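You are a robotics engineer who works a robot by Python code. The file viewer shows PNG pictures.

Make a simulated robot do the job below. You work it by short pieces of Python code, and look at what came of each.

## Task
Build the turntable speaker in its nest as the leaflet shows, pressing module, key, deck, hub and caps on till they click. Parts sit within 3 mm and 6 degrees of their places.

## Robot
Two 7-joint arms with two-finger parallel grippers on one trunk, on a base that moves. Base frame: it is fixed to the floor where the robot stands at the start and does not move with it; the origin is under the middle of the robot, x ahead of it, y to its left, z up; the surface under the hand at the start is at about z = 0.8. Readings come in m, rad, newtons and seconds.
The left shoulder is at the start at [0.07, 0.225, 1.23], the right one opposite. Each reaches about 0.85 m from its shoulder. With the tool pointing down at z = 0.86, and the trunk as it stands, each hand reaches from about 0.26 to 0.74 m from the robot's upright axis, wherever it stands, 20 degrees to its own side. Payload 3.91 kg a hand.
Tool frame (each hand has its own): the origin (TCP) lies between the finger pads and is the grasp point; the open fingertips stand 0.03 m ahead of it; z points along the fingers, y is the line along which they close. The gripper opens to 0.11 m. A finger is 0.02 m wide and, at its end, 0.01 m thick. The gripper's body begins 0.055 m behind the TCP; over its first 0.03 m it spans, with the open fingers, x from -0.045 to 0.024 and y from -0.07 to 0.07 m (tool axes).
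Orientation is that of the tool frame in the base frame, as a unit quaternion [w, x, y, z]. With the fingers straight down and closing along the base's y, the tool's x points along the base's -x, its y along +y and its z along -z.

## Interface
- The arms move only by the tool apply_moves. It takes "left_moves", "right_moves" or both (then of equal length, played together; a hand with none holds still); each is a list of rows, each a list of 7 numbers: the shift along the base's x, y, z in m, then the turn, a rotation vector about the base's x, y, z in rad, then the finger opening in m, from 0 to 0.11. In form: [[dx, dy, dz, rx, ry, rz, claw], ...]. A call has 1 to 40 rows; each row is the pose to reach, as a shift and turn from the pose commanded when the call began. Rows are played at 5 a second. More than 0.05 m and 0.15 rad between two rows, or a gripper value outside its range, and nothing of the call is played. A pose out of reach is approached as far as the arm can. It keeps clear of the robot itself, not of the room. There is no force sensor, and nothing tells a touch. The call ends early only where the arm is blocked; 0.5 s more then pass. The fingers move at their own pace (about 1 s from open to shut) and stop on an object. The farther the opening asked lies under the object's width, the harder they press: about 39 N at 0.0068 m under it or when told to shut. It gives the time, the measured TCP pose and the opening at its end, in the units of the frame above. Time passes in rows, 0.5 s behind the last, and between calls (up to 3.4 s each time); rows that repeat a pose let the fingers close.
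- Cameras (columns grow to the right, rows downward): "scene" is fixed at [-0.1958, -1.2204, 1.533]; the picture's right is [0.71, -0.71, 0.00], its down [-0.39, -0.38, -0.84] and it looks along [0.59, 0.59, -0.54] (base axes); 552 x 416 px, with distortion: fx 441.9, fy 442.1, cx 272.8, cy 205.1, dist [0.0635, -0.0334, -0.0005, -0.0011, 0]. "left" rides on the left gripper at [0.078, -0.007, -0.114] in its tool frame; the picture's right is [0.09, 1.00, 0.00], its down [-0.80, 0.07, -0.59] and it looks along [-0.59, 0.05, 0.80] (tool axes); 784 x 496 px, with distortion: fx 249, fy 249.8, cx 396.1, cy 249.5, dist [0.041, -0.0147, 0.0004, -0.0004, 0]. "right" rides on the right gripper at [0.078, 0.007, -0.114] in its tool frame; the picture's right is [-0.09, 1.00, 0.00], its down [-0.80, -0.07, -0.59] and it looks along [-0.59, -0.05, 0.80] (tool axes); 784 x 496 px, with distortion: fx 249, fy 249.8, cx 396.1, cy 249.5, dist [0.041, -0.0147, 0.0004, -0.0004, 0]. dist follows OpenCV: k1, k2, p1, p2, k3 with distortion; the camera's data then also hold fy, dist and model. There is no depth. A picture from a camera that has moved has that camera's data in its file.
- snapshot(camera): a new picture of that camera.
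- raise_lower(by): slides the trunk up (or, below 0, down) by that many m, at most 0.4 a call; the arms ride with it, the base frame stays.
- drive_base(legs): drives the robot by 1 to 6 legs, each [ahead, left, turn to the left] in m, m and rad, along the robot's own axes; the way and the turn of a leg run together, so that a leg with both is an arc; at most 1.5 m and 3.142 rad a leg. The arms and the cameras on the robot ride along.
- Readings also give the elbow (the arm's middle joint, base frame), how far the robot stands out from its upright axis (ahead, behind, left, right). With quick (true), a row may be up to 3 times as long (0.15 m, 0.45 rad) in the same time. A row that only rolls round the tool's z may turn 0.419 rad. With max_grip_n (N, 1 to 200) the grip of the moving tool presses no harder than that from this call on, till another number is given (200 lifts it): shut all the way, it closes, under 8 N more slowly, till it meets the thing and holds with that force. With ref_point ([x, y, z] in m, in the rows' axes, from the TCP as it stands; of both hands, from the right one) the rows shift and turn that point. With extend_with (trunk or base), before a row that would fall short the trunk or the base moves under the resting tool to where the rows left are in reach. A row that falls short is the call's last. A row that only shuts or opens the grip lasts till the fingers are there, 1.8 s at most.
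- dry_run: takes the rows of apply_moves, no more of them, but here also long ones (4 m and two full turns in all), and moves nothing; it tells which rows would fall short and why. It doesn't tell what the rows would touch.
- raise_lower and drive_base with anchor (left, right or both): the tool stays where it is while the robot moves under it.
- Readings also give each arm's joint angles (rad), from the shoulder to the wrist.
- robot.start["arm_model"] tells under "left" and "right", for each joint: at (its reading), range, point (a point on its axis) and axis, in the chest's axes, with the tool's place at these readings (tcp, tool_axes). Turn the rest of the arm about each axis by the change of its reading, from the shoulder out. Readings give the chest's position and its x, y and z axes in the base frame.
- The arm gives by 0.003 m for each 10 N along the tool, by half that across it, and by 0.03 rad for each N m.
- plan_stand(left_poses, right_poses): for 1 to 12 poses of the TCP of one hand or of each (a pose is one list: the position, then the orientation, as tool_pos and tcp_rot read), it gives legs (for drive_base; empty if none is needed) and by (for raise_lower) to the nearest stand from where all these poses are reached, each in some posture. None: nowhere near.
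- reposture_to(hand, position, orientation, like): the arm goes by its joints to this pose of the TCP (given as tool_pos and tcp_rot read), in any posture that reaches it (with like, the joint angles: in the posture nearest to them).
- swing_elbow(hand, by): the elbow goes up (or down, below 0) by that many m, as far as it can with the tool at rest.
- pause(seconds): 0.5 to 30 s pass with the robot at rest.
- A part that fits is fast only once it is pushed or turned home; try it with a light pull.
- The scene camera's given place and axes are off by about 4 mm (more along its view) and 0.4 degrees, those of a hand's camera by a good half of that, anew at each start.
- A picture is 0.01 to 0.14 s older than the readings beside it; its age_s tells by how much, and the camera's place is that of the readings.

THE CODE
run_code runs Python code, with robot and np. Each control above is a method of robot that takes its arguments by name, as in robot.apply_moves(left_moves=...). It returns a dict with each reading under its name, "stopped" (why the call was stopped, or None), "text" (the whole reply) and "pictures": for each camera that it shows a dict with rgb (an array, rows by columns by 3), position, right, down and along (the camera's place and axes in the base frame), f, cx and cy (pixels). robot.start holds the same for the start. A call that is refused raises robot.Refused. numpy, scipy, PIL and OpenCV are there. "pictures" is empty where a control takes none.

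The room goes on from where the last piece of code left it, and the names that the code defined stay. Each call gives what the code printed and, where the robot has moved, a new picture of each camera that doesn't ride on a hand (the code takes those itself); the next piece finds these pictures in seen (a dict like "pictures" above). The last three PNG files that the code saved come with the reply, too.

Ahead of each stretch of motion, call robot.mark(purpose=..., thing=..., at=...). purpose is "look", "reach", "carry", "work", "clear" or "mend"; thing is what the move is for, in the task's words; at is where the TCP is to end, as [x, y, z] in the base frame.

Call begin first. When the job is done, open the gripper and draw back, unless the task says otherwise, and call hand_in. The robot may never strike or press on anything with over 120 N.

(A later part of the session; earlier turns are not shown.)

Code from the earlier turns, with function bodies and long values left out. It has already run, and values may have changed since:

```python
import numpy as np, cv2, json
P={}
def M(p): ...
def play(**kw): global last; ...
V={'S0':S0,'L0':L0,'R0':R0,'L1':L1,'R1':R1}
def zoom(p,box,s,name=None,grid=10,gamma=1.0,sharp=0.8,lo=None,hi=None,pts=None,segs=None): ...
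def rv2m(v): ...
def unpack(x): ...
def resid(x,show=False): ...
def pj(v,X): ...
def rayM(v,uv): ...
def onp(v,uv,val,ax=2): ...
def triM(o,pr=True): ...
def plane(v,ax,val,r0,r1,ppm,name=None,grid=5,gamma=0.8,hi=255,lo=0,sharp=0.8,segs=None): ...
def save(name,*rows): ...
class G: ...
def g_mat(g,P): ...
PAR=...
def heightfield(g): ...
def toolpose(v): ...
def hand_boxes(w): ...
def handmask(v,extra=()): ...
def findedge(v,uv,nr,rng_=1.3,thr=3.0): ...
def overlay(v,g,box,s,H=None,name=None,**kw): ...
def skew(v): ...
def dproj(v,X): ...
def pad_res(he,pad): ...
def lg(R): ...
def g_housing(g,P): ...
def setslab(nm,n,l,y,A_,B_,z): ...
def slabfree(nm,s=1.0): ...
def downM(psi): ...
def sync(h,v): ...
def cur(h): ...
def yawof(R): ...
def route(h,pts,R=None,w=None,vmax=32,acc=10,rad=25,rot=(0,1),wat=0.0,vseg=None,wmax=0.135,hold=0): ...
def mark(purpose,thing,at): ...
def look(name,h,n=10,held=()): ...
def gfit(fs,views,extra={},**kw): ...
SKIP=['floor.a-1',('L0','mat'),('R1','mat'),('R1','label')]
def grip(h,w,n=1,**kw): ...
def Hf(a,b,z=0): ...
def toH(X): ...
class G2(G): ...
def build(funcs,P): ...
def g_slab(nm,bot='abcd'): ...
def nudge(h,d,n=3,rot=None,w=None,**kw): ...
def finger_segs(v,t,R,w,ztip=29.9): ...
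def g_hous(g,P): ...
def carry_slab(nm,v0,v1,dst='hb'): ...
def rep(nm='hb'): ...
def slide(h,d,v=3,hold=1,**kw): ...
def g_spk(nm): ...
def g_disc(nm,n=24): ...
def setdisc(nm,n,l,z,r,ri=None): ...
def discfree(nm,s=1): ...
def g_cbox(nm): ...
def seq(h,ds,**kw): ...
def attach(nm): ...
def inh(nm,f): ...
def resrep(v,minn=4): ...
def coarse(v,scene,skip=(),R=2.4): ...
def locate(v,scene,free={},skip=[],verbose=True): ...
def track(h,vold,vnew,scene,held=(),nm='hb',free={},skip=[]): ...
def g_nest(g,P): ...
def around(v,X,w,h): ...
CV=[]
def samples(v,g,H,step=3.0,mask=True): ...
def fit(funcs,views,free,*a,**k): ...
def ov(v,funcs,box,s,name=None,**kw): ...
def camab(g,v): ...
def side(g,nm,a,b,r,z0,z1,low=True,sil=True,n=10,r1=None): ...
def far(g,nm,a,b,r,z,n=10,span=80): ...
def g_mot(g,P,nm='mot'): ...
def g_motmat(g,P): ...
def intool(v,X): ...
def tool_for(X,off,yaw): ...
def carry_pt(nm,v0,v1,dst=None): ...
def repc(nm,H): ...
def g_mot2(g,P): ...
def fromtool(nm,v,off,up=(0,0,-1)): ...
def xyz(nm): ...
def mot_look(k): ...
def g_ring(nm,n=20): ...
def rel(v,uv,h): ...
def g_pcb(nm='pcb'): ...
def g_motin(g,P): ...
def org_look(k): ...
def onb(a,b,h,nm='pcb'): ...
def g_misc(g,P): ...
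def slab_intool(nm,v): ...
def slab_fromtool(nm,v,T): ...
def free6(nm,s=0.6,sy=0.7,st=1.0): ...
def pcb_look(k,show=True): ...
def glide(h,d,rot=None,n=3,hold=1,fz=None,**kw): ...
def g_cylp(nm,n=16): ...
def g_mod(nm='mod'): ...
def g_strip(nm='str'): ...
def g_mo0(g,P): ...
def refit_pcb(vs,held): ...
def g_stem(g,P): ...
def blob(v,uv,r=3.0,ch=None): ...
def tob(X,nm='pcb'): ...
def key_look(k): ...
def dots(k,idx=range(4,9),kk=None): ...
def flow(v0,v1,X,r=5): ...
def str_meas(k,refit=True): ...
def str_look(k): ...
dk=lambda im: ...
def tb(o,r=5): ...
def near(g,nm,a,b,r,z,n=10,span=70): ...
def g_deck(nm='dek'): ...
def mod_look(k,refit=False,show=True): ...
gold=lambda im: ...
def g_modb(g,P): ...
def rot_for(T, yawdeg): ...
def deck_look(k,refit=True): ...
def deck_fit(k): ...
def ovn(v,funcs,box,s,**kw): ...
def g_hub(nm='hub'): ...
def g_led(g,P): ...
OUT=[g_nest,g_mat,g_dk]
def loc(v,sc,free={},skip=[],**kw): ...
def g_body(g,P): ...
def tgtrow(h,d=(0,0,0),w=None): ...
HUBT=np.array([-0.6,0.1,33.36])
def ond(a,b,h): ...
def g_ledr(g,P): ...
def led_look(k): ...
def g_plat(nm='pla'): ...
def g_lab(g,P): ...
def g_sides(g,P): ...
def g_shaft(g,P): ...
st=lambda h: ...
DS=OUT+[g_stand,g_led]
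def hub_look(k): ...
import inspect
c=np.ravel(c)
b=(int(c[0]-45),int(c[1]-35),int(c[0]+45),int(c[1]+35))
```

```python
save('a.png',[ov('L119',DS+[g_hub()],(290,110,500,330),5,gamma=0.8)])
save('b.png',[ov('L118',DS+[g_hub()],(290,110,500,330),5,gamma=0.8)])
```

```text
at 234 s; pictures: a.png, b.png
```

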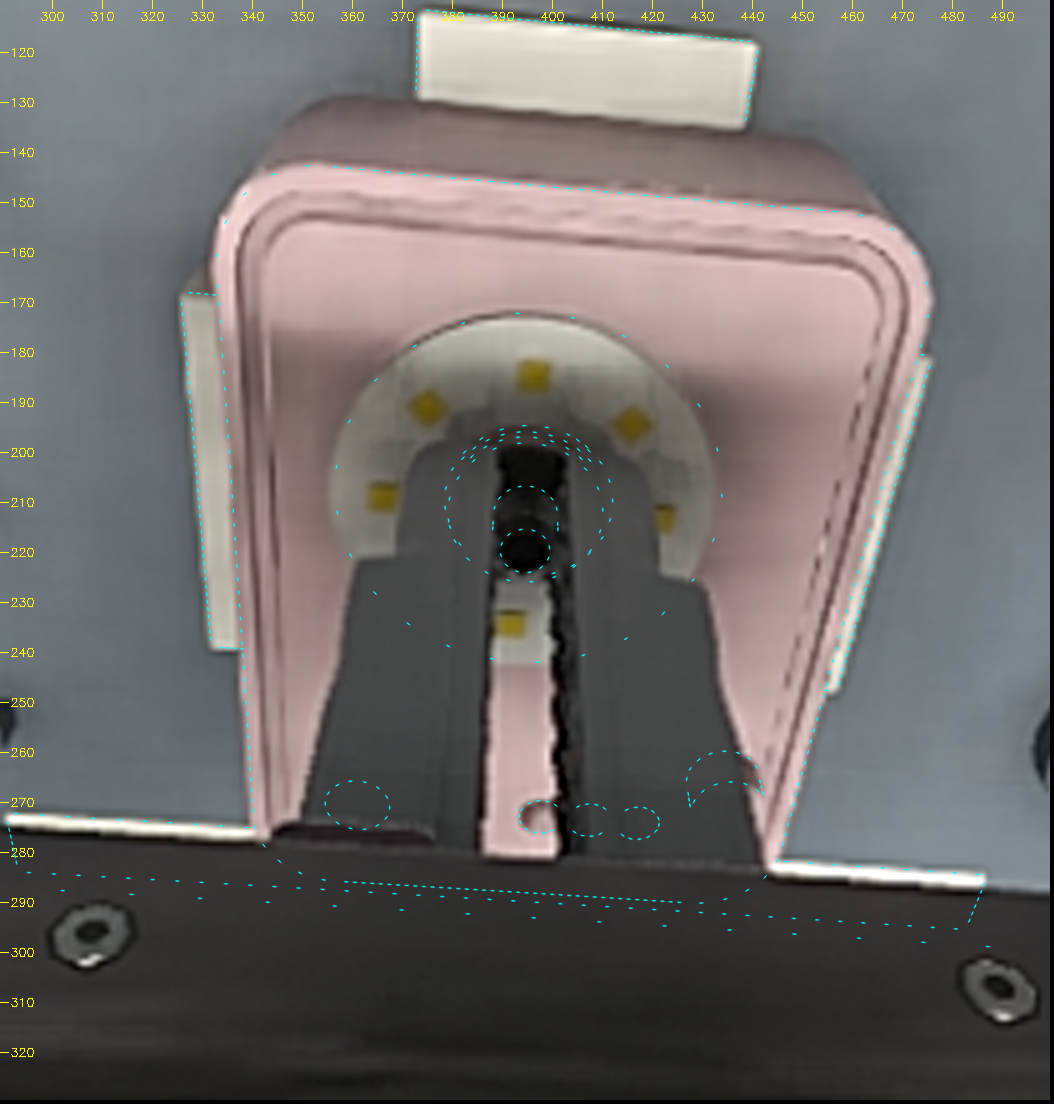

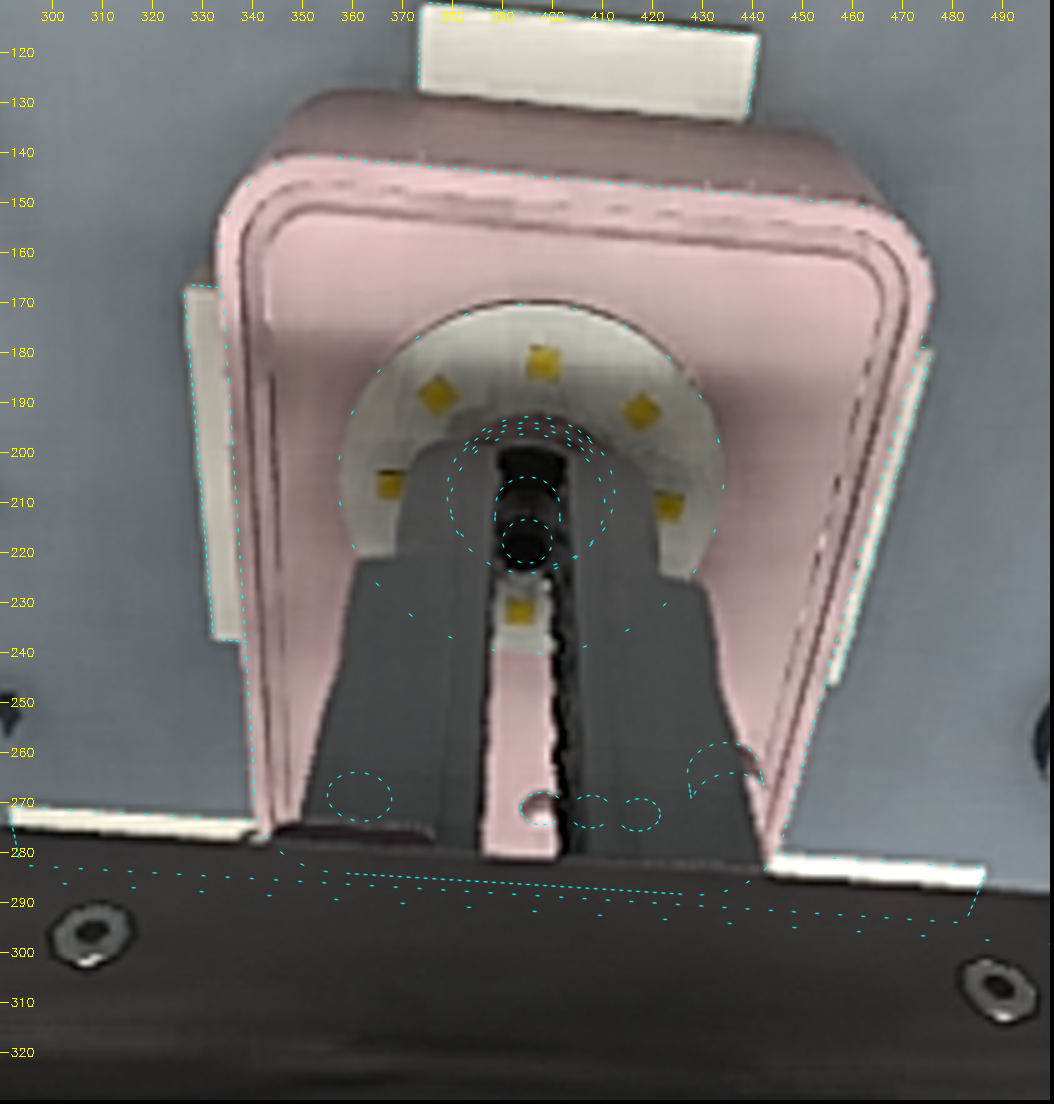

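```python
keep={k:PAR[k] for k in ('led_n','led_l')}
for v in ['L117','L118','L119']:
    PAR.update(keep)
    fit([g_led],[v],{'led_n':3,'led_l':3},pose_free=[],rngs=(2.5,1.5,1),occl=False,skip=['led_i','led_hole'])
    print(v,np.round(tob(xyz('led'),'dek'),2))
print(set(build([g_led],PAR).name))
```

```text
edges {'L117': (14, 0.15)}
led_n=485.93(0.10)  led_l=-268.98(0.10)
L117 [16.63  3.43  1.48]
edges {'L118': (12, 0.17)}
led_n=485.86(0.10)  led_l=-269.03(0.12)
L118 [16.55  3.38  1.48]
edges {'L119': (13, 0.13)}
led_n=485.26(0.10)  led_l=-268.13(0.11)
L119 [15.95  4.27  1.48]
{'led_i', 'led'}
at 234 s; pictures: none, as the robot has not moved
```

```python
seq('left',[(0.2,0,-1.5),(0.4,0,-2.8),(0.4,0,-2.8)])
hub_look(120)
fit([g_led],['L120'],{'led_n':3,'led_l':3},pose_free=[],rngs=(2.5,1.5,1),occl=False,skip=['led_i'])
print(np.round(tob(xyz('led'),'dek'),2))
```

```text
left t=238.1 M pos [ 0.487  -0.268   0.8878] err mm [-0.5 -1.3  6.1] rot err mrad [ 2.2 -1.7 -4.8] w 0.0069 q [1.81, 0.152, -1.955, 1.494, -1.241, 0.255, -0.243] stopped: None
edges {'L120': (289, 0.27)}
  L120 tool [ 487.44 -268.72  887.98] vs reading [ 0.03 -0.43  0.51] [-0.4 -2.1 -1.5] sd [0.15 0.09 0.1 ]
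[17.65  3.62  4.61] shaft [16.42  3.98  9.05] cmd [ 487.47 -266.67  881.66]
edges {'L120': (13, 0.22)}
led_n=485.88(0.10)  led_l=-267.62(0.11)
[16.57  4.79  1.48]
at 240 s; pictures: scene, a.png
```

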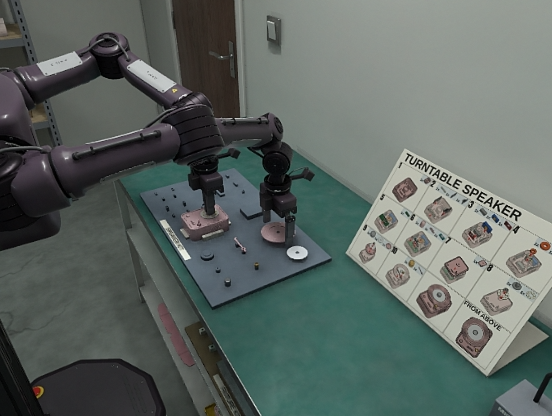

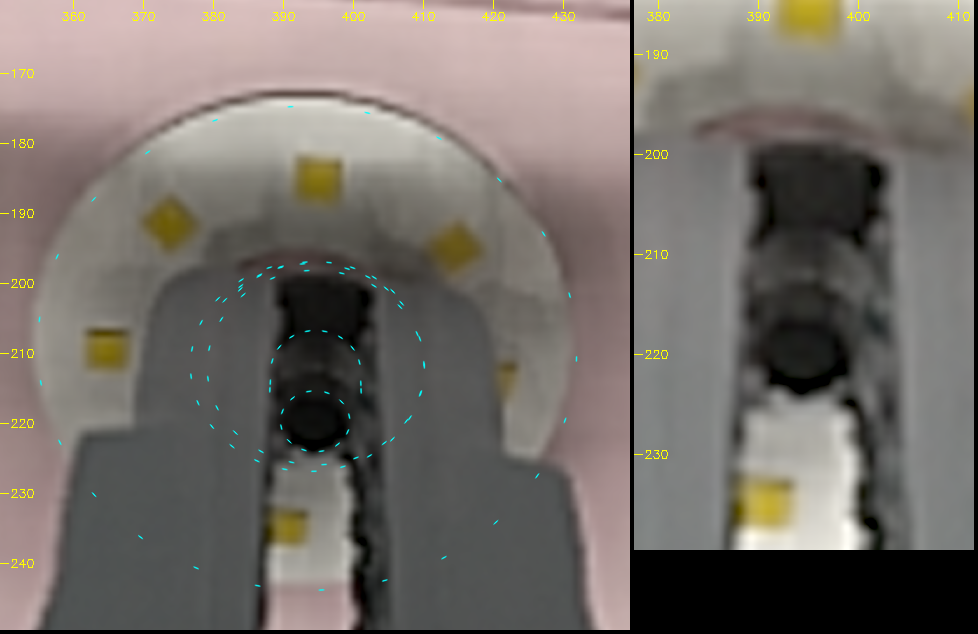

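```python
print([k for k in PAR if k.startswith('dek')], [f for f in OUT])
def deckfit(v,z=False,verbose=True):
    CV[:]=[v]
    fr={'dek_n':1.5,'dek_l':1.5,'dek_y':1.0}
    if z: fr.update({'dek_z':2,'dek_ta':2,'dek_tb':2})
    fit(OUT,[v],fr,skip=SKIP,rngs=(2.0,1.3,1,0.9),verbose=verbose)
DEK0={k:PAR[k] for k in PAR if k.startswith('dek_')}; print(DEK0)
deckfit('L120')
DEK120={k:PAR[k] for k in DEK0}
seq('left',[(-0.5,0,3.2),(-1.0,-0.3,6.4),(-1.0,-0.5,8.2),(-1.0,-0.5,9.4),(-1.0,-0.5,9.4)])
look('L121','left',held=[(-11,10,-10.5,10.5,22,36)]); CV[:]=['L121']; loc('L121',[g_nest,g_mat]); deckfit('L121',z=True); V['L121']['held']=()
fromtool('hub','L121',HUBT); print(np.round(xyz('hub'),2),np.round(tob(xyz('hub'),'dek'),2),cur('left')[0])
save('a.png',[ov('L121',OUT+[g_hub()],(310,110,490,300),5,gamma=0.8)])
```

```text
['dek_n', 'dek_l', 'dek_z', 'dek_y', 'dek_ta', 'dek_tb', 'dek_H'] [<function g_nest at 0x7f02f3ac7560>, <function g_mat at 0x7f02f3ded800>, <function g_deck.<locals>.f at 0x7f02f3dc54e0>]
{'dek_n': np.float64(469.29204935005083), 'dek_l': np.float64(-272.3418752256431), 'dek_z': 850.0112493848856, 'dek_y': np.float64(-0.2132974602897603), 'dek_ta': 0, 'dek_tb': 0, 'dek_H': 6.7}
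edges {'L120': (225, 0.26)}
dek_n=469.95(0.11)  dek_l=-272.24(0.10)  dek_y=-0.10(0.14)
  L120 tool [ 487.84 -268.7   887.82] vs reading [ 0.43 -0.41  0.35] [-0.4  0.4 -0.3] sd [0.2  0.12 0.14]
left t=244.3 M pos [ 0.4859 -0.2686  0.8909] err mm [-0.6 -1.4 -0.2] rot err mrad [ 4.   0.5 -4.8] w 0.0069 q [1.831, 0.152, -1.963, 1.51, -1.234, 0.274, -0.229] stopped: None
edges {'L121': (119, 0.23)}
  L121 tool [ 487.18 -268.55  890.67] vs reading [ 0.75 -0.32 -0.09] [ 0.  -0.3 -0.4] sd [0.2  0.13 0.14]
edges {'L121': (184, 0.21)}
dek_n=468.96(0.50)  dek_l=-272.29(0.34)  dek_y=-0.07(0.34)  dek_z=850.36(1.65)  dek_ta=-0.11(1.50)  dek_tb=0.63(1.11)
  L121 tool [ 487.18 -268.55  890.67] vs reading [ 0.75 -0.31 -0.09] [ 0.  -0.3 -0.4] sd [0.2  0.13 0.14]
[ 486.56 -268.59  857.31] [17.59  3.72  6.95] [ 486.47462747 -267.16883069  891.06      ]
at 244 s; pictures: scene, a.png
```

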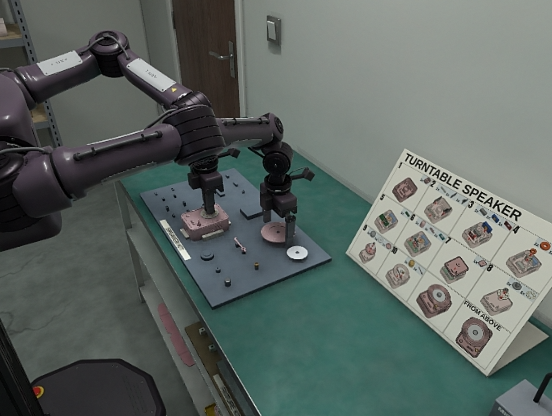

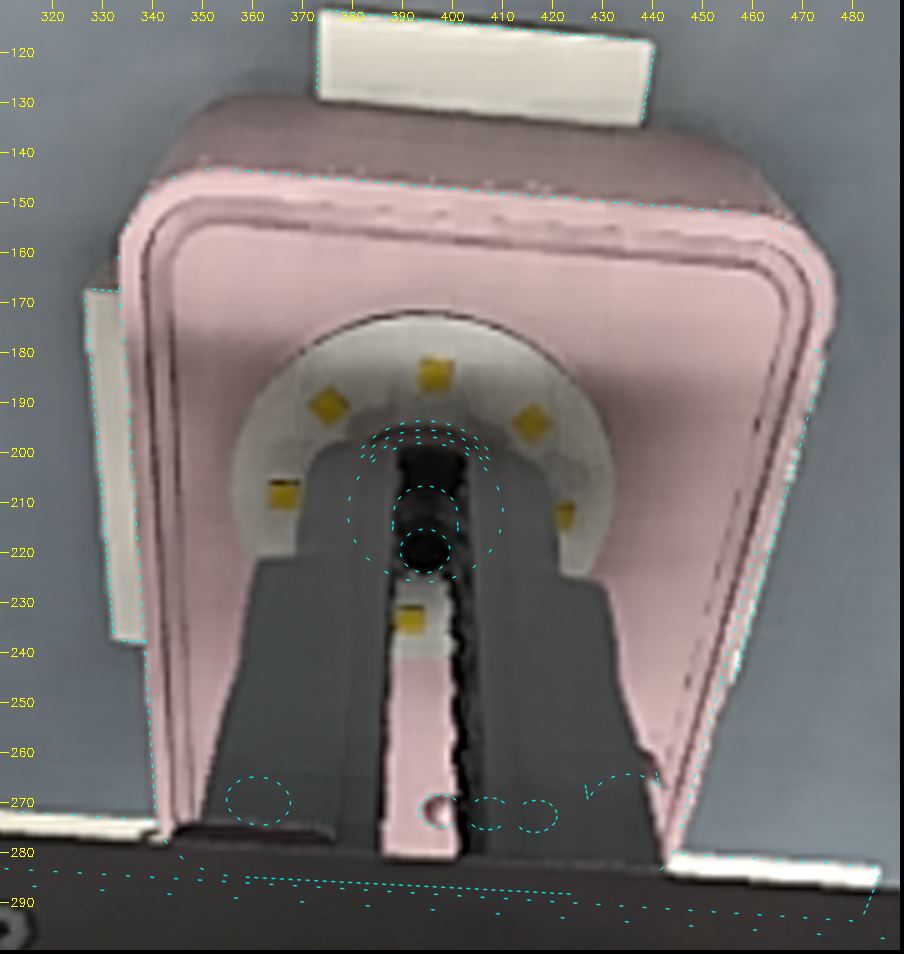

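```python
save('a.png',[zoom(V[v],(372,180,418,215),8,gamma=0.6,hi=160) for v in ('L117','L118','L119','L121')])
save('b.png',[zoom(V[v],(430,120,490,290),5,gamma=0.9) for v in ('L119','L120','L121')])
PAR.update(DEK120); PAR['dek_z']=851.5
CV[:]=['L121']
fit([OUT[2]],['L121'],{'dek_n':1.5,'dek_l':1.5,'dek_y':1.0,'dek_z':3,'dek_ta':3,'dek_tb':3},pose_free=[],skip=SKIP,rngs=(3,2.0,1.3,1,0.9))
print(np.round(tob(xyz('hub'),'dek'),2))
save('c.png',[ov('L121',OUT+[g_hub()],(310,110,490,300),5,gamma=0.8)])
```

```text
edges {'L121': (97, 0.22)}
dek_n=469.87(0.10)  dek_l=-273.04(0.10)  dek_y=0.03(0.18)  dek_z=853.89(0.34)  dek_ta=-0.30(0.61)  dek_tb=0.15(0.58)
[16.69  4.44  3.43]
at 244 s; pictures: a.png, b.png, c.png
```

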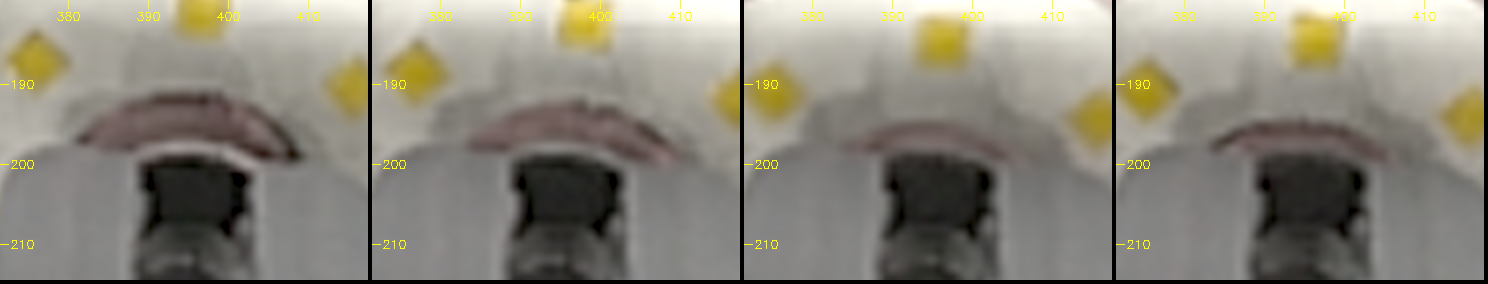

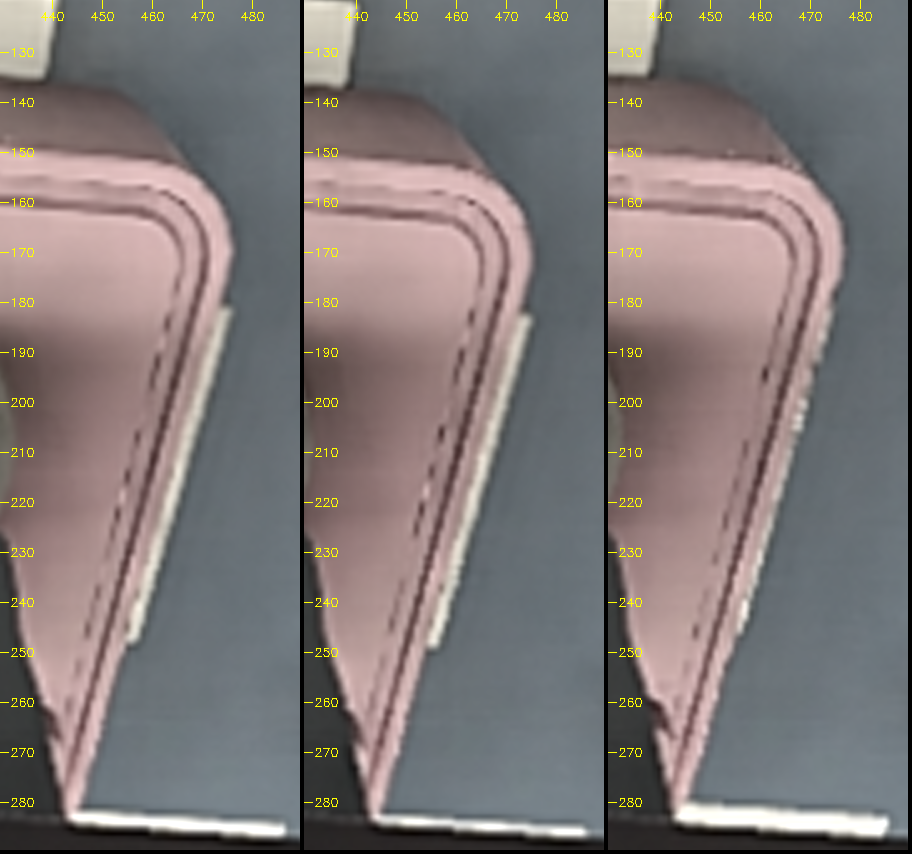

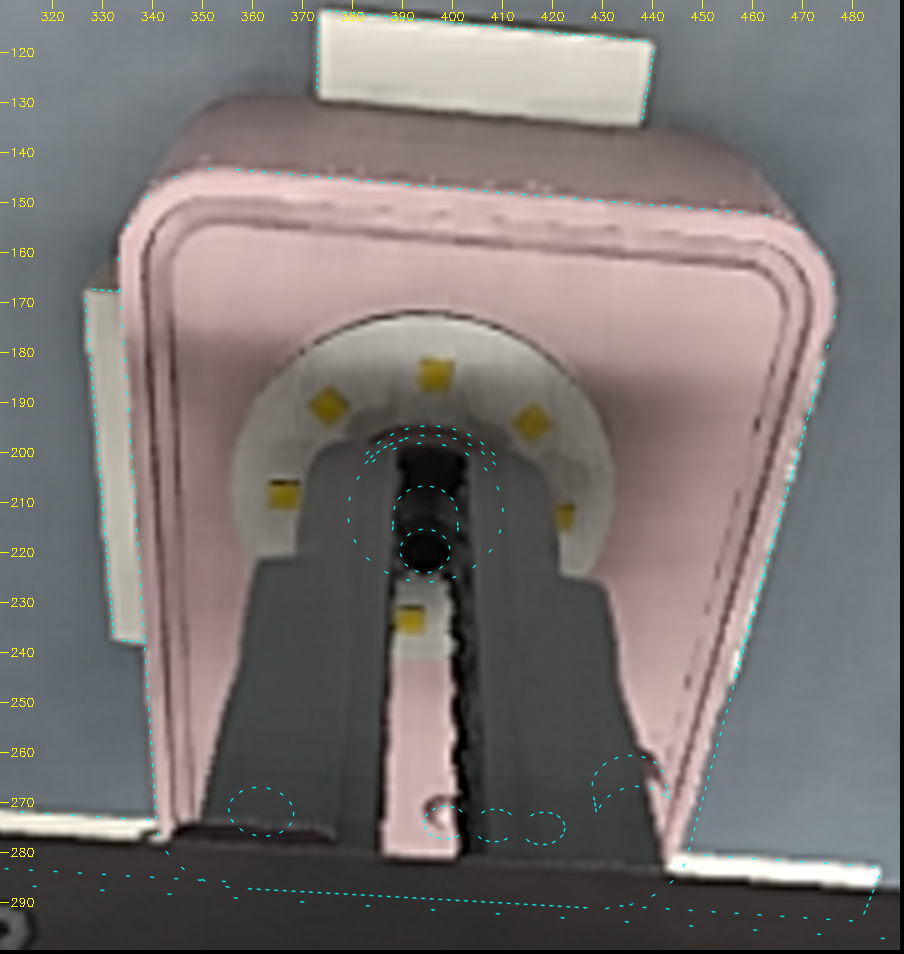

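```python
PAR.update(DEK120)
print({k:round(float(v),2) for k,v in PAR.items() if k.startswith(('pla_','pl_','lab_'))})
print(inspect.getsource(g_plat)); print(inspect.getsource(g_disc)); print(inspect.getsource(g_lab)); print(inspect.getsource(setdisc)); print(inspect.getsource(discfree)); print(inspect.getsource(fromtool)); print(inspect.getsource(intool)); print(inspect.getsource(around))
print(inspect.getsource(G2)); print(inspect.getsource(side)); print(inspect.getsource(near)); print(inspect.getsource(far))
save('a.png',[zoom(V['R116'],(300,130,490,290),6,gamma=0.8)])
```

```text
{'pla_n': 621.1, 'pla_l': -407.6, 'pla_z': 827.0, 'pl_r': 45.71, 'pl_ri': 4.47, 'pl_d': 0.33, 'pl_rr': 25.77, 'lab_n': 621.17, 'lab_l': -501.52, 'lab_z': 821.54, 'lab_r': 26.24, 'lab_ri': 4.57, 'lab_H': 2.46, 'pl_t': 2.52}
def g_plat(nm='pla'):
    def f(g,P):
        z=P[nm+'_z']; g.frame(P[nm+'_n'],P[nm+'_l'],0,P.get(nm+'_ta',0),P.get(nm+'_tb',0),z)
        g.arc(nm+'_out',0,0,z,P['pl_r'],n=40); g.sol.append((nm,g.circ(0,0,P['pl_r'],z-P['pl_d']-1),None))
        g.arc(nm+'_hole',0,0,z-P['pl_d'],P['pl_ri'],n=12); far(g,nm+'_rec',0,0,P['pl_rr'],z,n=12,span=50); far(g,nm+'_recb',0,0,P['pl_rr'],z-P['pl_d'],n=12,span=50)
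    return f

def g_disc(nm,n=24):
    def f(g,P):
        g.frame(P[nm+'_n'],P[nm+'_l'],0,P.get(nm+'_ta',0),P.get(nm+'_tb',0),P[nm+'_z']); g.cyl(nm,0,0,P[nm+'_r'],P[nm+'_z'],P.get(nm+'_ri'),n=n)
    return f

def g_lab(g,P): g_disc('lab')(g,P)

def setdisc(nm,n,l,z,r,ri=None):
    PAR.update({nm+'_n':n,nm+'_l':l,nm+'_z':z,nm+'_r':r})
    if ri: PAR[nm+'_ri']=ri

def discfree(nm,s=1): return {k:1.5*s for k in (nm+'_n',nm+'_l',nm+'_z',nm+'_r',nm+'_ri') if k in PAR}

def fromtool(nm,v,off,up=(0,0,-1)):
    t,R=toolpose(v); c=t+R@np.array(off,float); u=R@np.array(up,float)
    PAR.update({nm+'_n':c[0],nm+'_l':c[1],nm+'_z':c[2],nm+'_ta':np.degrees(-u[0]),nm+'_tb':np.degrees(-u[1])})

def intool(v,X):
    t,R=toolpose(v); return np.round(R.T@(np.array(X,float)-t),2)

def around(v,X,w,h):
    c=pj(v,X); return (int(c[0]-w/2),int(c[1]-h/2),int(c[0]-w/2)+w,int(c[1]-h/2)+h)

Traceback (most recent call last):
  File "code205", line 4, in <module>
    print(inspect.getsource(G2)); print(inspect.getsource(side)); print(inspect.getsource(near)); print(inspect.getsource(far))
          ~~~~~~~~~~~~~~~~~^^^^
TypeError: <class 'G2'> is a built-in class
at 244 s; pictures: none, as the robot has not moved
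```

```python
save('a.png',[zoom(V['R116'],(280,120,510,300),5,gamma=0.8)])
```

```text
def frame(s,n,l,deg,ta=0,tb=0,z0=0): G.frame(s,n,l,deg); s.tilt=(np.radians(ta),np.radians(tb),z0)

at 244 s; pictures: a.png
```

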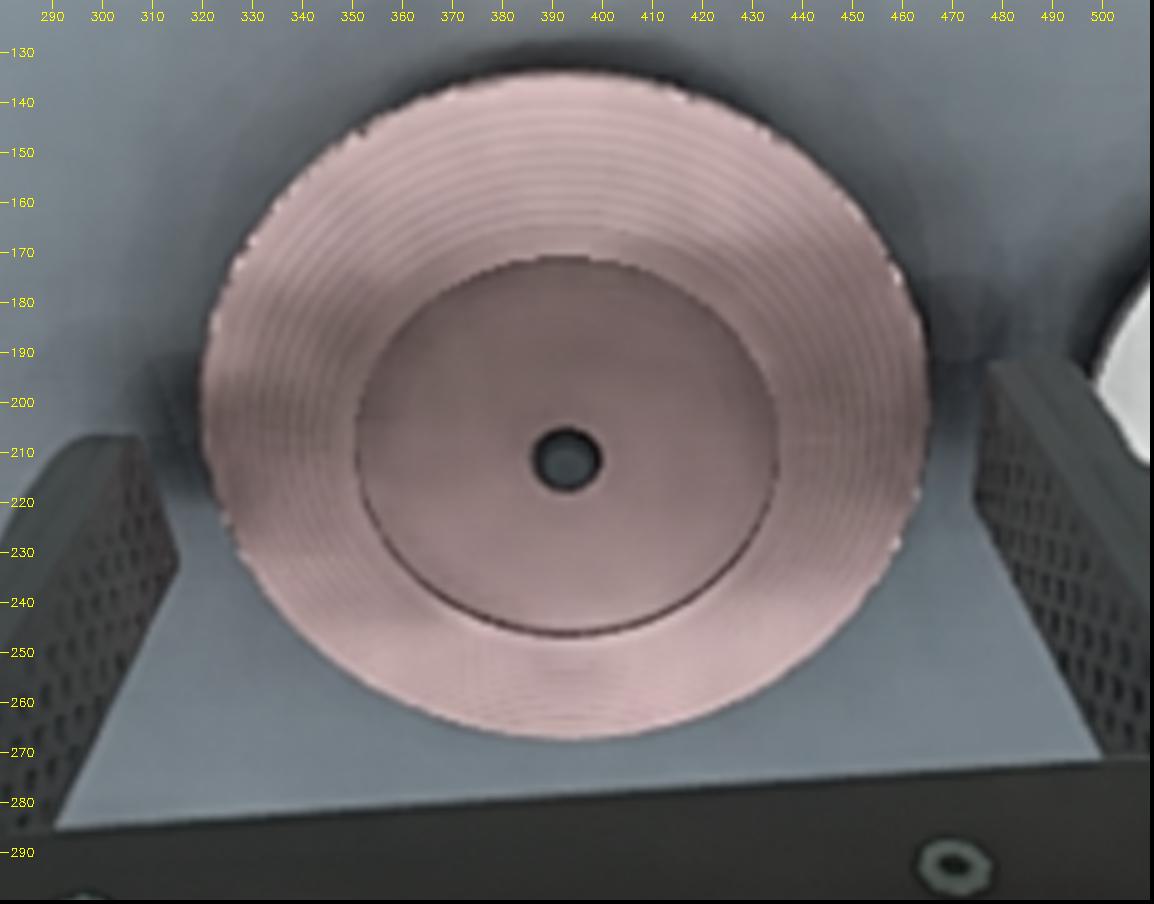

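```python
mark('reach','platter',(621.1,-407.5,856.3))
play(left=[tgtrow('left',(0,0.1,-1.3)),tgtrow('left',(0,0.2,-2.6)),tgtrow('left',(0,0.2,-3.1))],right=[tgtrow('right',(0.5,-0.2,-0.4)),tgtrow('right',(0.9,-0.35,-0.8)),tgtrow('right',(0.9,-0.35,-0.8))])
play(left=[tgtrow('left',w=22)],right=[tgtrow('right',w=0)])
look('R118','right'); loc('R118',OUT[:2]+[g_lab]); 
look('L122','left'); loc('L122',[g_nest,g_mat]); deckfit('L122')
save('a.png',[zoom(V['R118'],(280,120,510,300),5,gamma=0.8)])
save('b.png',[ov('L122',OUT,(330,140,470,280),7,gamma=0.8)])
```

```text
left t=245.8 M pos [ 0.487  -0.268   0.8886] err mm [ 0.5 -1.   0.6] rot err mrad [ 2.   0.3 -4.8] w 0.0069 q [1.827, 0.155, -1.967, 1.511, -1.23, 0.269, -0.23] stopped: None
right t=245.8 M pos [ 0.6219 -0.4079  0.8558] err mm [-0.6  0.   0. ] rot err mrad [1.5 4.2 1.4] w 0.1041 q [1.752, 0.166, -2.225, 0.97, -1.131, 0.49, -0.709] stopped: None
left t=247.0 M pos [ 0.4858 -0.267   0.8885] err mm [-0.7  0.   0.5] rot err mrad [ 1.7  2.2 -4.8] w 0.0222 q [1.826, 0.157, -1.967, 1.513, -1.229, 0.267, -0.23] stopped: None
right t=247.0 M pos [ 0.6217 -0.408   0.8562] err mm [-0.8 -0.   0.4] rot err mrad [-0.3  2.  -0.6] w 0.0906 q [1.754, 0.169, -2.224, 0.977, -1.131, 0.485, -0.705] stopped: None
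edges {'R118': (80, 0.36)}
  R118 tool [ 621.   -408.31  855.64] vs reading [-0.55 -0.5  -0.55] [-1.7  0.1  1.9] sd [0.18 0.22 0.25]
edges {'L122': (111, 0.15)}
  L122 tool [ 486.63 -266.91  887.76] vs reading [ 0.57  0.28 -0.84] [ 0.3 -0.2 -0.3] sd [0.2  0.12 0.14]
edges {'L122': (211, 0.25)}
dek_n=469.56(0.10)  dek_l=-272.34(0.10)  dek_y=0.21(0.13)
  L122 tool [ 486.63 -266.92  887.62] vs reading [ 0.57  0.27 -0.98] [ 0.3  0.4 -0.5] sd [0.19 0.12 0.13]
at 247 s; pictures: scene, a.png, b.png
```

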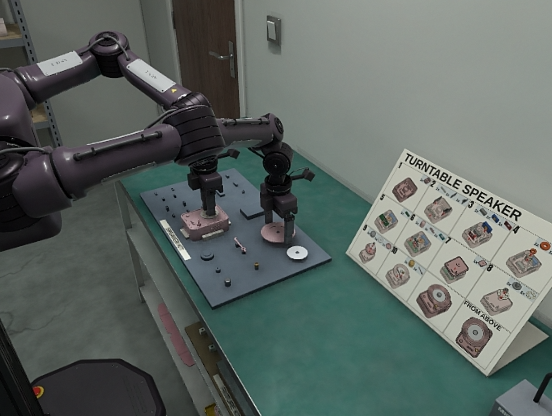

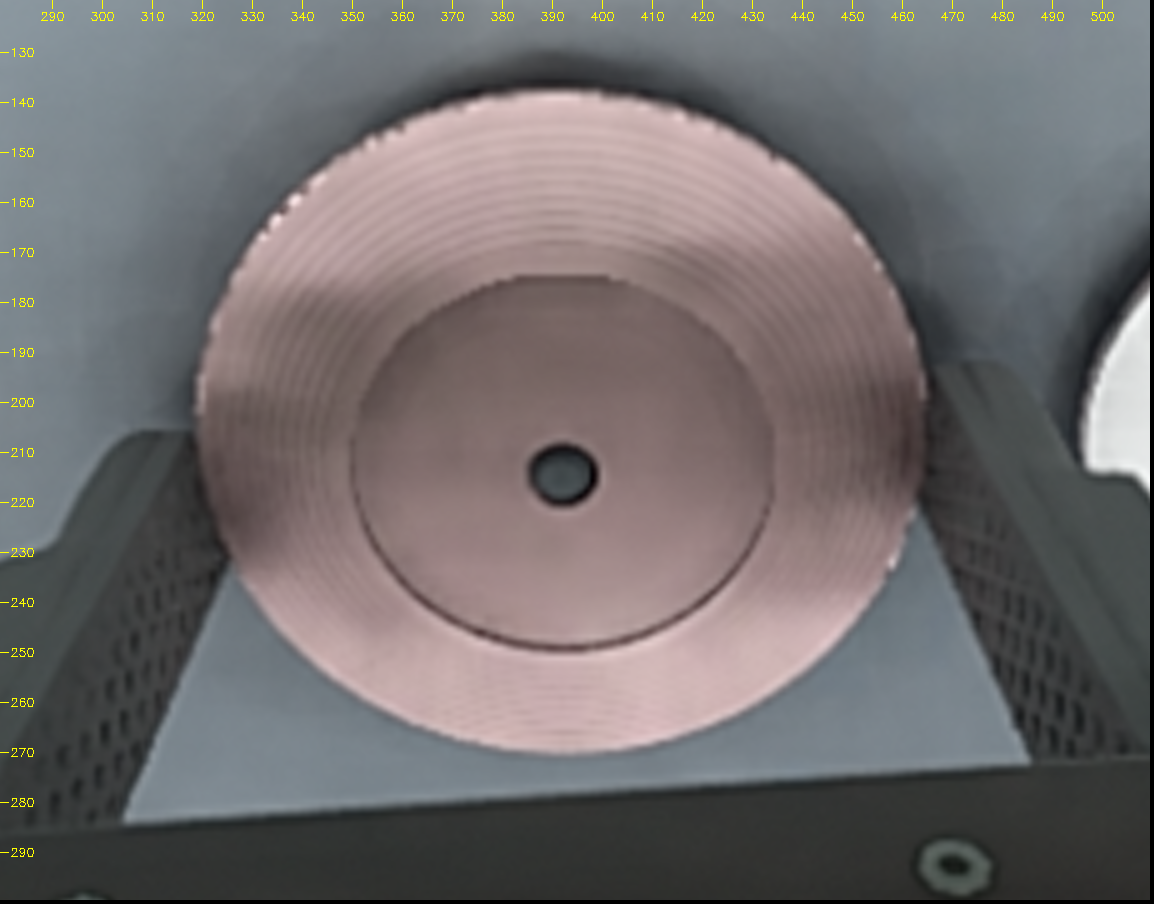

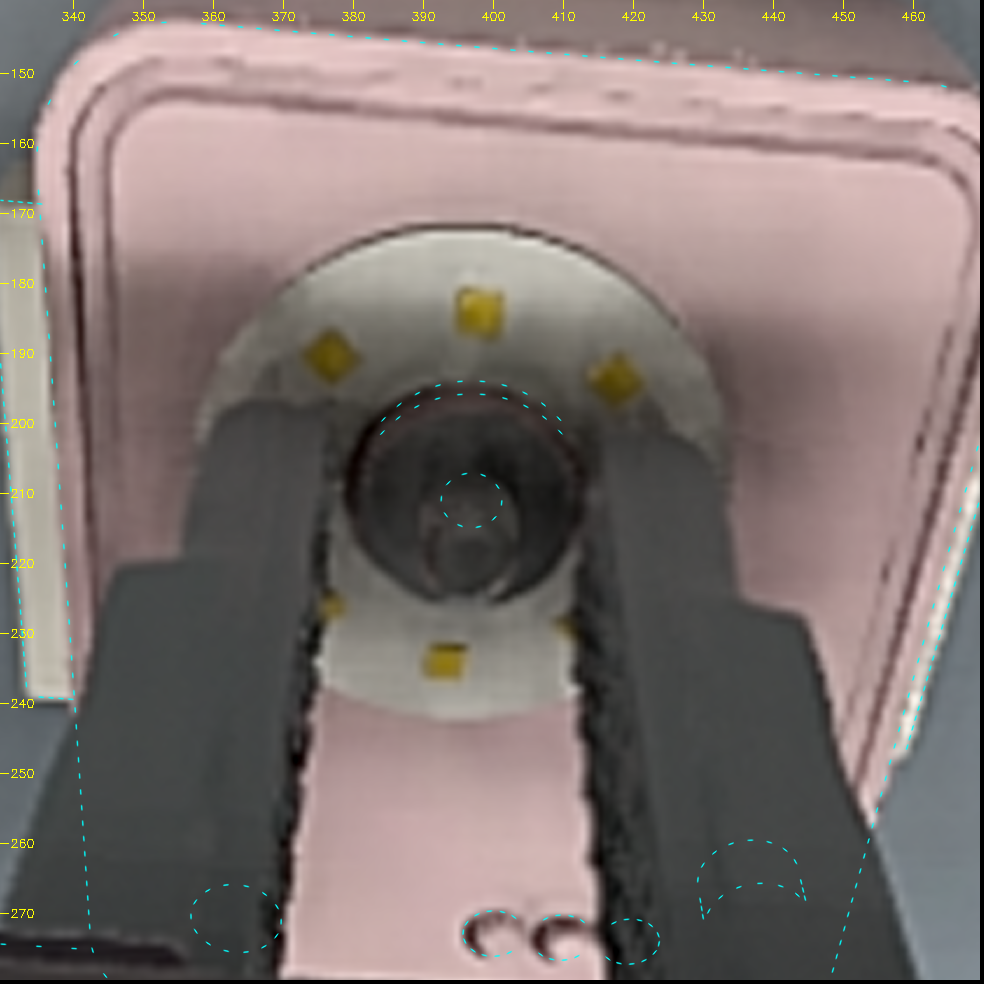

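```python
PLA0={k:PAR[k] for k in PAR if k.startswith(('pla_','pl_'))}
CV[:]=['R118']
fit([g_plat()],['R118'],{'pla_n':1.5,'pla_l':1.5,'pla_z':1.5},pose_free=[],skip=['pla_rec','pla_hole'],rngs=(2,1.3,1),occl=False)
PLT=intool('R118',xyz('pla')); print(PLT)
setv=ond(16.5,4.0,4.65); print(setv)
PAR.update({'hub_n':setv[0],'hub_l':setv[1],'hub_z':setv[2],'hub_ta':0,'hub_tb':0})
CV[:]=['L122']; fit([g_hub()],['L122'],{'hub_n':1.0,'hub_l':1.0,'hub_z':0.3},pose_free=[],rngs=(1.5,1.2,1),occl=False,thr=2)
print(np.round(tob(xyz('hub'),'dek'),2))
T=tool_for(xyz('hub')+[0,0,9.25+3+2.5],PLT,180); print(T, cur('right')[0])
rl=route('left',[(486.5,-267,908),(431,-87,908),(431,-87,892)],180,rad=[12,14],vseg=[14,36,14],w=22)
rr_=route('right',[(622.5,-408,880),(610,-395,908),(T[0]+8,T[1]-8,908),T],180,rad=[10,20,8],vseg=[8,16,30,8],hold=1)
n=max(len(rl),len(rr_))
for i in range(n):
    a=M(rl[min(i,len(rl)-1)][0])*1000; b=M(rr_[min(i,len(rr_)-1)][0])*1000; print(i,np.round(a),np.round(b),np.round(a-b)[:2])
```

```text
edges {'R118': (30, 0.11)}
pla_n=620.40(0.07)  pla_l=-408.20(0.07)  pla_z=827.05(0.16)
[-0.56 -0.18 28.6 ]
[ 486.04385234 -268.2846566   854.66124938]
edges {'L122': (42, 0.46)}
hub_n=485.80(0.17)  hub_l=-268.04(0.08)  hub_z=854.67(0.28)
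[16.26  4.24  4.66]
[ 486.36498996 -268.2207697   898.01699151] [ 622.50311002 -407.94631338  855.79939669]
0 [ 486. -267.  895.] [ 623. -408.  862.] [-136.  141.]
1 [ 485. -261.  908.] [ 623. -408.  870.] [-138.  147.]
2 [ 477. -238.  908.] [ 622. -407.  880.] [-144.  169.]
3 [ 468. -207.  908.] [ 617. -402.  892.] [-149.  195.]
4 [ 458. -175.  908.] [ 608. -393.  905.] [-150.  218.]
5 [ 448. -143.  908.] [ 589. -373.  908.] [-141.  231.]
6 [ 439. -113.  908.] [ 568. -352.  908.] [-129.  239.]
7 [433. -92. 908.] [ 548. -331.  908.] [-115.  239.]
8 [431. -87. 897.] [ 527. -310.  908.] [-96. 223.]
9 [431. -87. 892.] [ 508. -290.  908.] [-77. 203.]
10 [431. -87. 892.] [ 495. -277.  907.] [-64. 190.]
11 [431. -87. 892.] [ 489. -271.  901.] [-58. 184.]
12 [431. -87. 892.] [ 486. -268.  898.] [-55. 181.]
13 [431. -87. 892.] [ 486. -268.  898.] [-55. 181.]
at 247 s; pictures: none, as the robot has not moved
```

```python
mark('carry','platter',T)
play(left=rl,right=rr_)
def plat_look(k):
    global PLT
    R_,L_='R%d'%k,'L%d'%k
    look(R_,'right',held=[(-47,47,-47,47,26,33)]); look(L_,'left')
    loc(R_,OUT); V[R_]['held']=()
    fromtool('pla',R_,PLT); CV[:]=[R_]
    fit([g_plat()],[R_],{'pla_n':1.5,'pla_l':1.5,'pla_z':1.0,'pla_ta':1,'pla_tb':1},pose_free=[],skip=['pla_rec'],rngs=(2,1.3,1),occl=False)
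    print('in tool',intool(R_,xyz('pla')),'on deck',np.round(tob(xyz('pla'),'dek'),2),'hub',np.round(tob(xyz('hub'),'dek'),2),'cmd',np.round(cur('right')[0],2))
    loc(L_,OUT)
    save('a.png',[ov(R_,OUT+[g_plat()],(290,110,500,300),5,gamma=0.8)])
    save('b.png',[ovn(L_,[g_hub(),g_plat()],around(L_,xyz('hub'),200,170),5,gamma=0.8)])
plat_look(123)
```

```text
left t=250.5 M pos [ 0.431  -0.0874  0.8931] err mm [-0.  -0.4  1.1] rot err mrad [-0.  -0.  -4.8] w 0.0222 q [1.953, 0.752, -2.079, 1.991, -1.239, 0.152, -0.389] stopped: None
right t=250.5 M pos [ 0.4865 -0.2674  0.8962] err mm [ 0.1  0.8 -1.8] rot err mrad [-0.5  4.  -0.6] w 0.0906 q [1.874, 0.119, -1.997, 1.503, -1.204, 0.323, -0.185] stopped: None
edges {'R123': (64, 0.12)}
  R123 tool [ 486.43 -267.47  897.37] vs reading [ 0.93 -0.43  0.63] [-0.3 -0.5 -0.1] sd [0.22 0.16 0.14]
edges {'R123': (39, 0.27)}
pla_n=485.49(0.11)  pla_l=-267.28(0.07)  pla_z=867.81(0.27)  pla_ta=-0.49(0.37)  pla_tb=0.30(0.29)
in tool [-0.86 -0.26 29.56] on deck [15.94  5.01 17.8 ] hub [16.26  4.24  4.66] cmd [ 486.36 -268.22  898.02]
edges {'L123': (331, 0.28)}
  L123 tool [431.58 -88.18 892.53] vs reading [ 0.22 -0.01 -0.39] [-0.   0.6 -0.9] sd [0.19 0.15 0.11]
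at 251 s; pictures: scene, a.png, b.png
```

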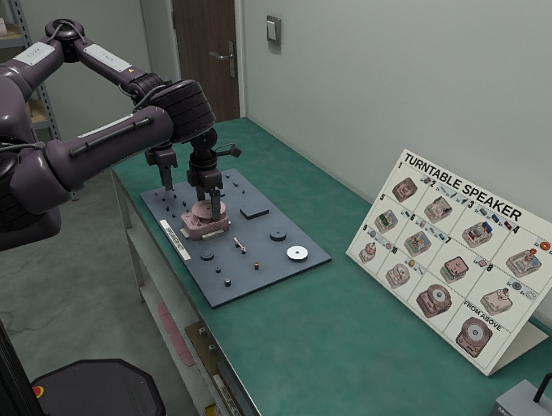

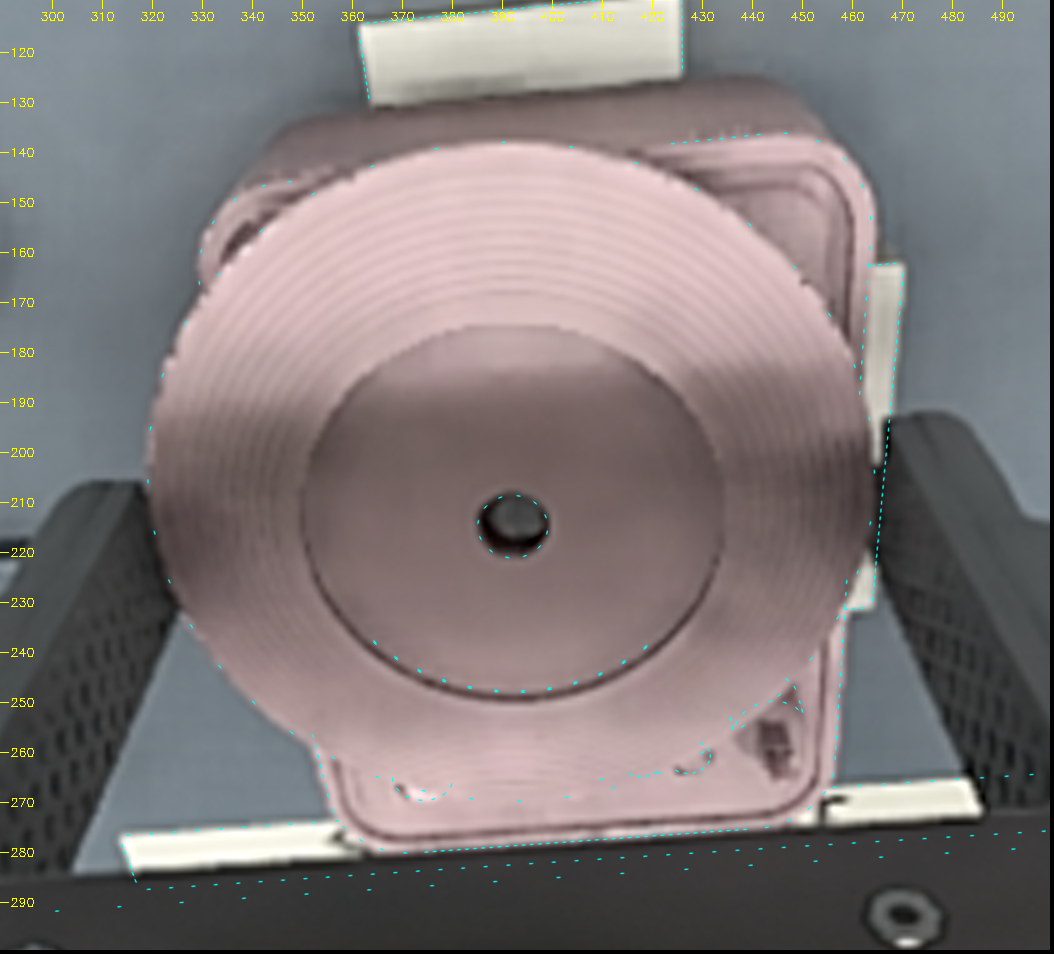

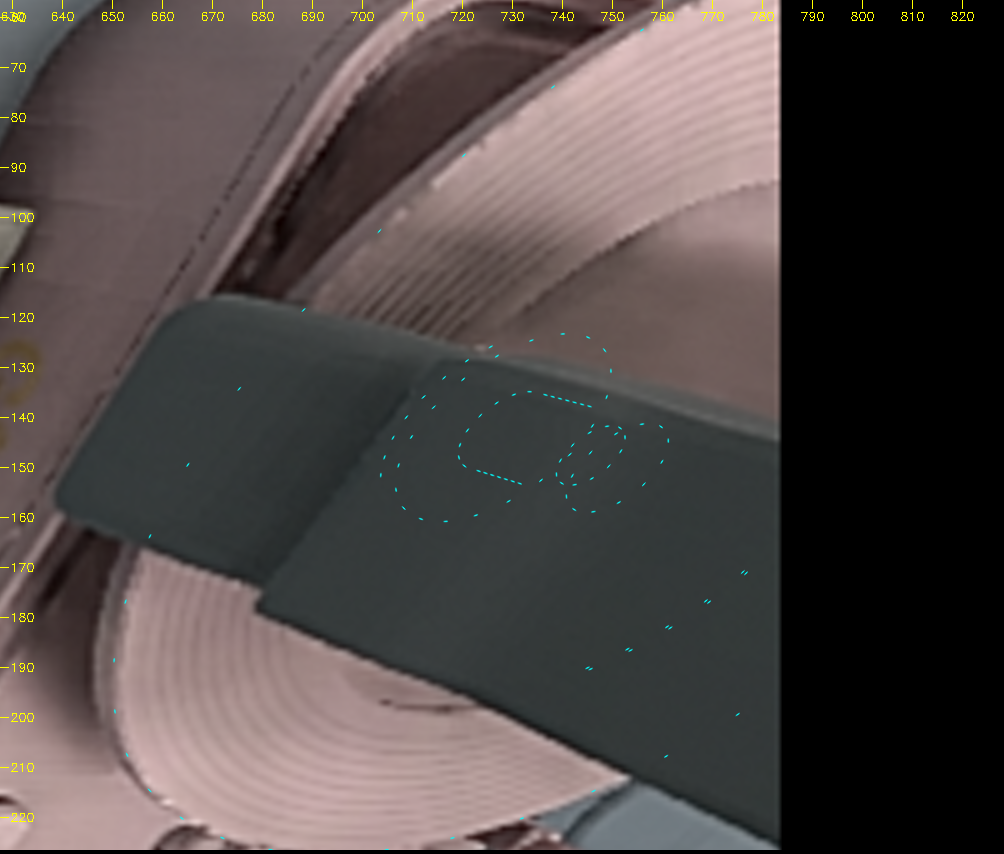

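```python
CV[:]=['R123','L123']
fit([g_plat()],['R123','L123'],{'pla_n':1.5,'pla_l':1.5,'pla_z':1.0,'pla_ta':1,'pla_tb':1,'pl_r':0.2},pose_free=[],skip=['pla_rec',('L123','pla_hole')],rngs=(1.5,1.2,1),occl=False)
print('in tool',intool('R123',xyz('pla')),'on deck',np.round(tob(xyz('pla'),'dek'),2))
CV[:]=['R123']
save('a.png',[ovn('R123',[g_hub(),g_plat()],(378,198,408,230),20,gamma=0.6), zoom(V['R123'],(378,198,408,230),20,gamma=0.6)])
```

```text
edges {'R123': (39, 0.31), 'L123': (16, 0.17)}
pla_n=485.51(0.07)  pla_l=-267.26(0.06)  pla_z=867.81(0.15)  pla_ta=-0.64(0.19)  pla_tb=0.15(0.22)  pl_r=45.67(0.05)
in tool [-0.84 -0.27 29.57] on deck [15.97  5.02 17.8 ]
at 251 s; pictures: a.png
```

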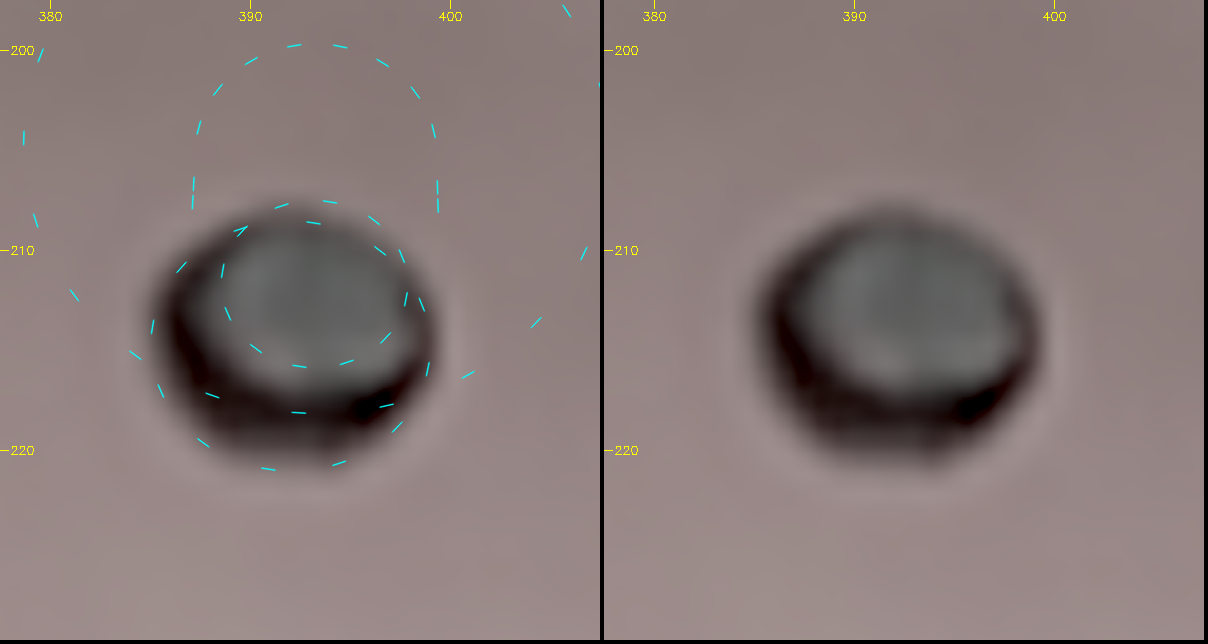

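```python
PLT=intool('R123',xyz('pla'))
glide('right',(0.2,-0.8,-3.6),n=3,hold=1)
plat_look(124)
CV[:]=['R124']
save('c.png',[ovn('R124',[g_hub(),g_plat()],(378,198,408,230),20,gamma=0.6), zoom(V['R124'],(378,198,408,230),20,gamma=0.6)])
```

```text
right t=251.4 M pos [ 0.4872 -0.2681  0.8951] err mm [0.7 0.9 0.7] rot err mrad [-0.3  2.  -0.6] w 0.0906 q [1.869, 0.124, -2.0, 1.504, -1.199, 0.316, -0.188] stopped: None
edges {'R124': (64, 0.12)}
  R124 tool [ 486.94 -269.72  894.52] vs reading [ 0.21 -1.1  -0.47] [-0.2 -0.2 -0.2] sd [0.21 0.16 0.14]
edges {'R124': (41, 0.2)}
pla_n=486.08(0.10)  pla_l=-269.45(0.07)  pla_z=865.16(0.27)  pla_ta=-0.52(0.34)  pla_tb=0.09(0.31)
in tool [-0.82 -0.35 29.36] on deck [16.54  2.84 15.15] hub [16.26  4.24  4.66] cmd [ 486.56 -269.02  894.42]
edges {'L124': (339, 0.25)}
  L124 tool [431.49 -88.23 892.44] vs reading [ 0.23 -0.14 -0.39] [ 0.1  0.7 -0.7] sd [0.19 0.15 0.11]
at 251 s; pictures: scene, a.png, b.png, c.png
```

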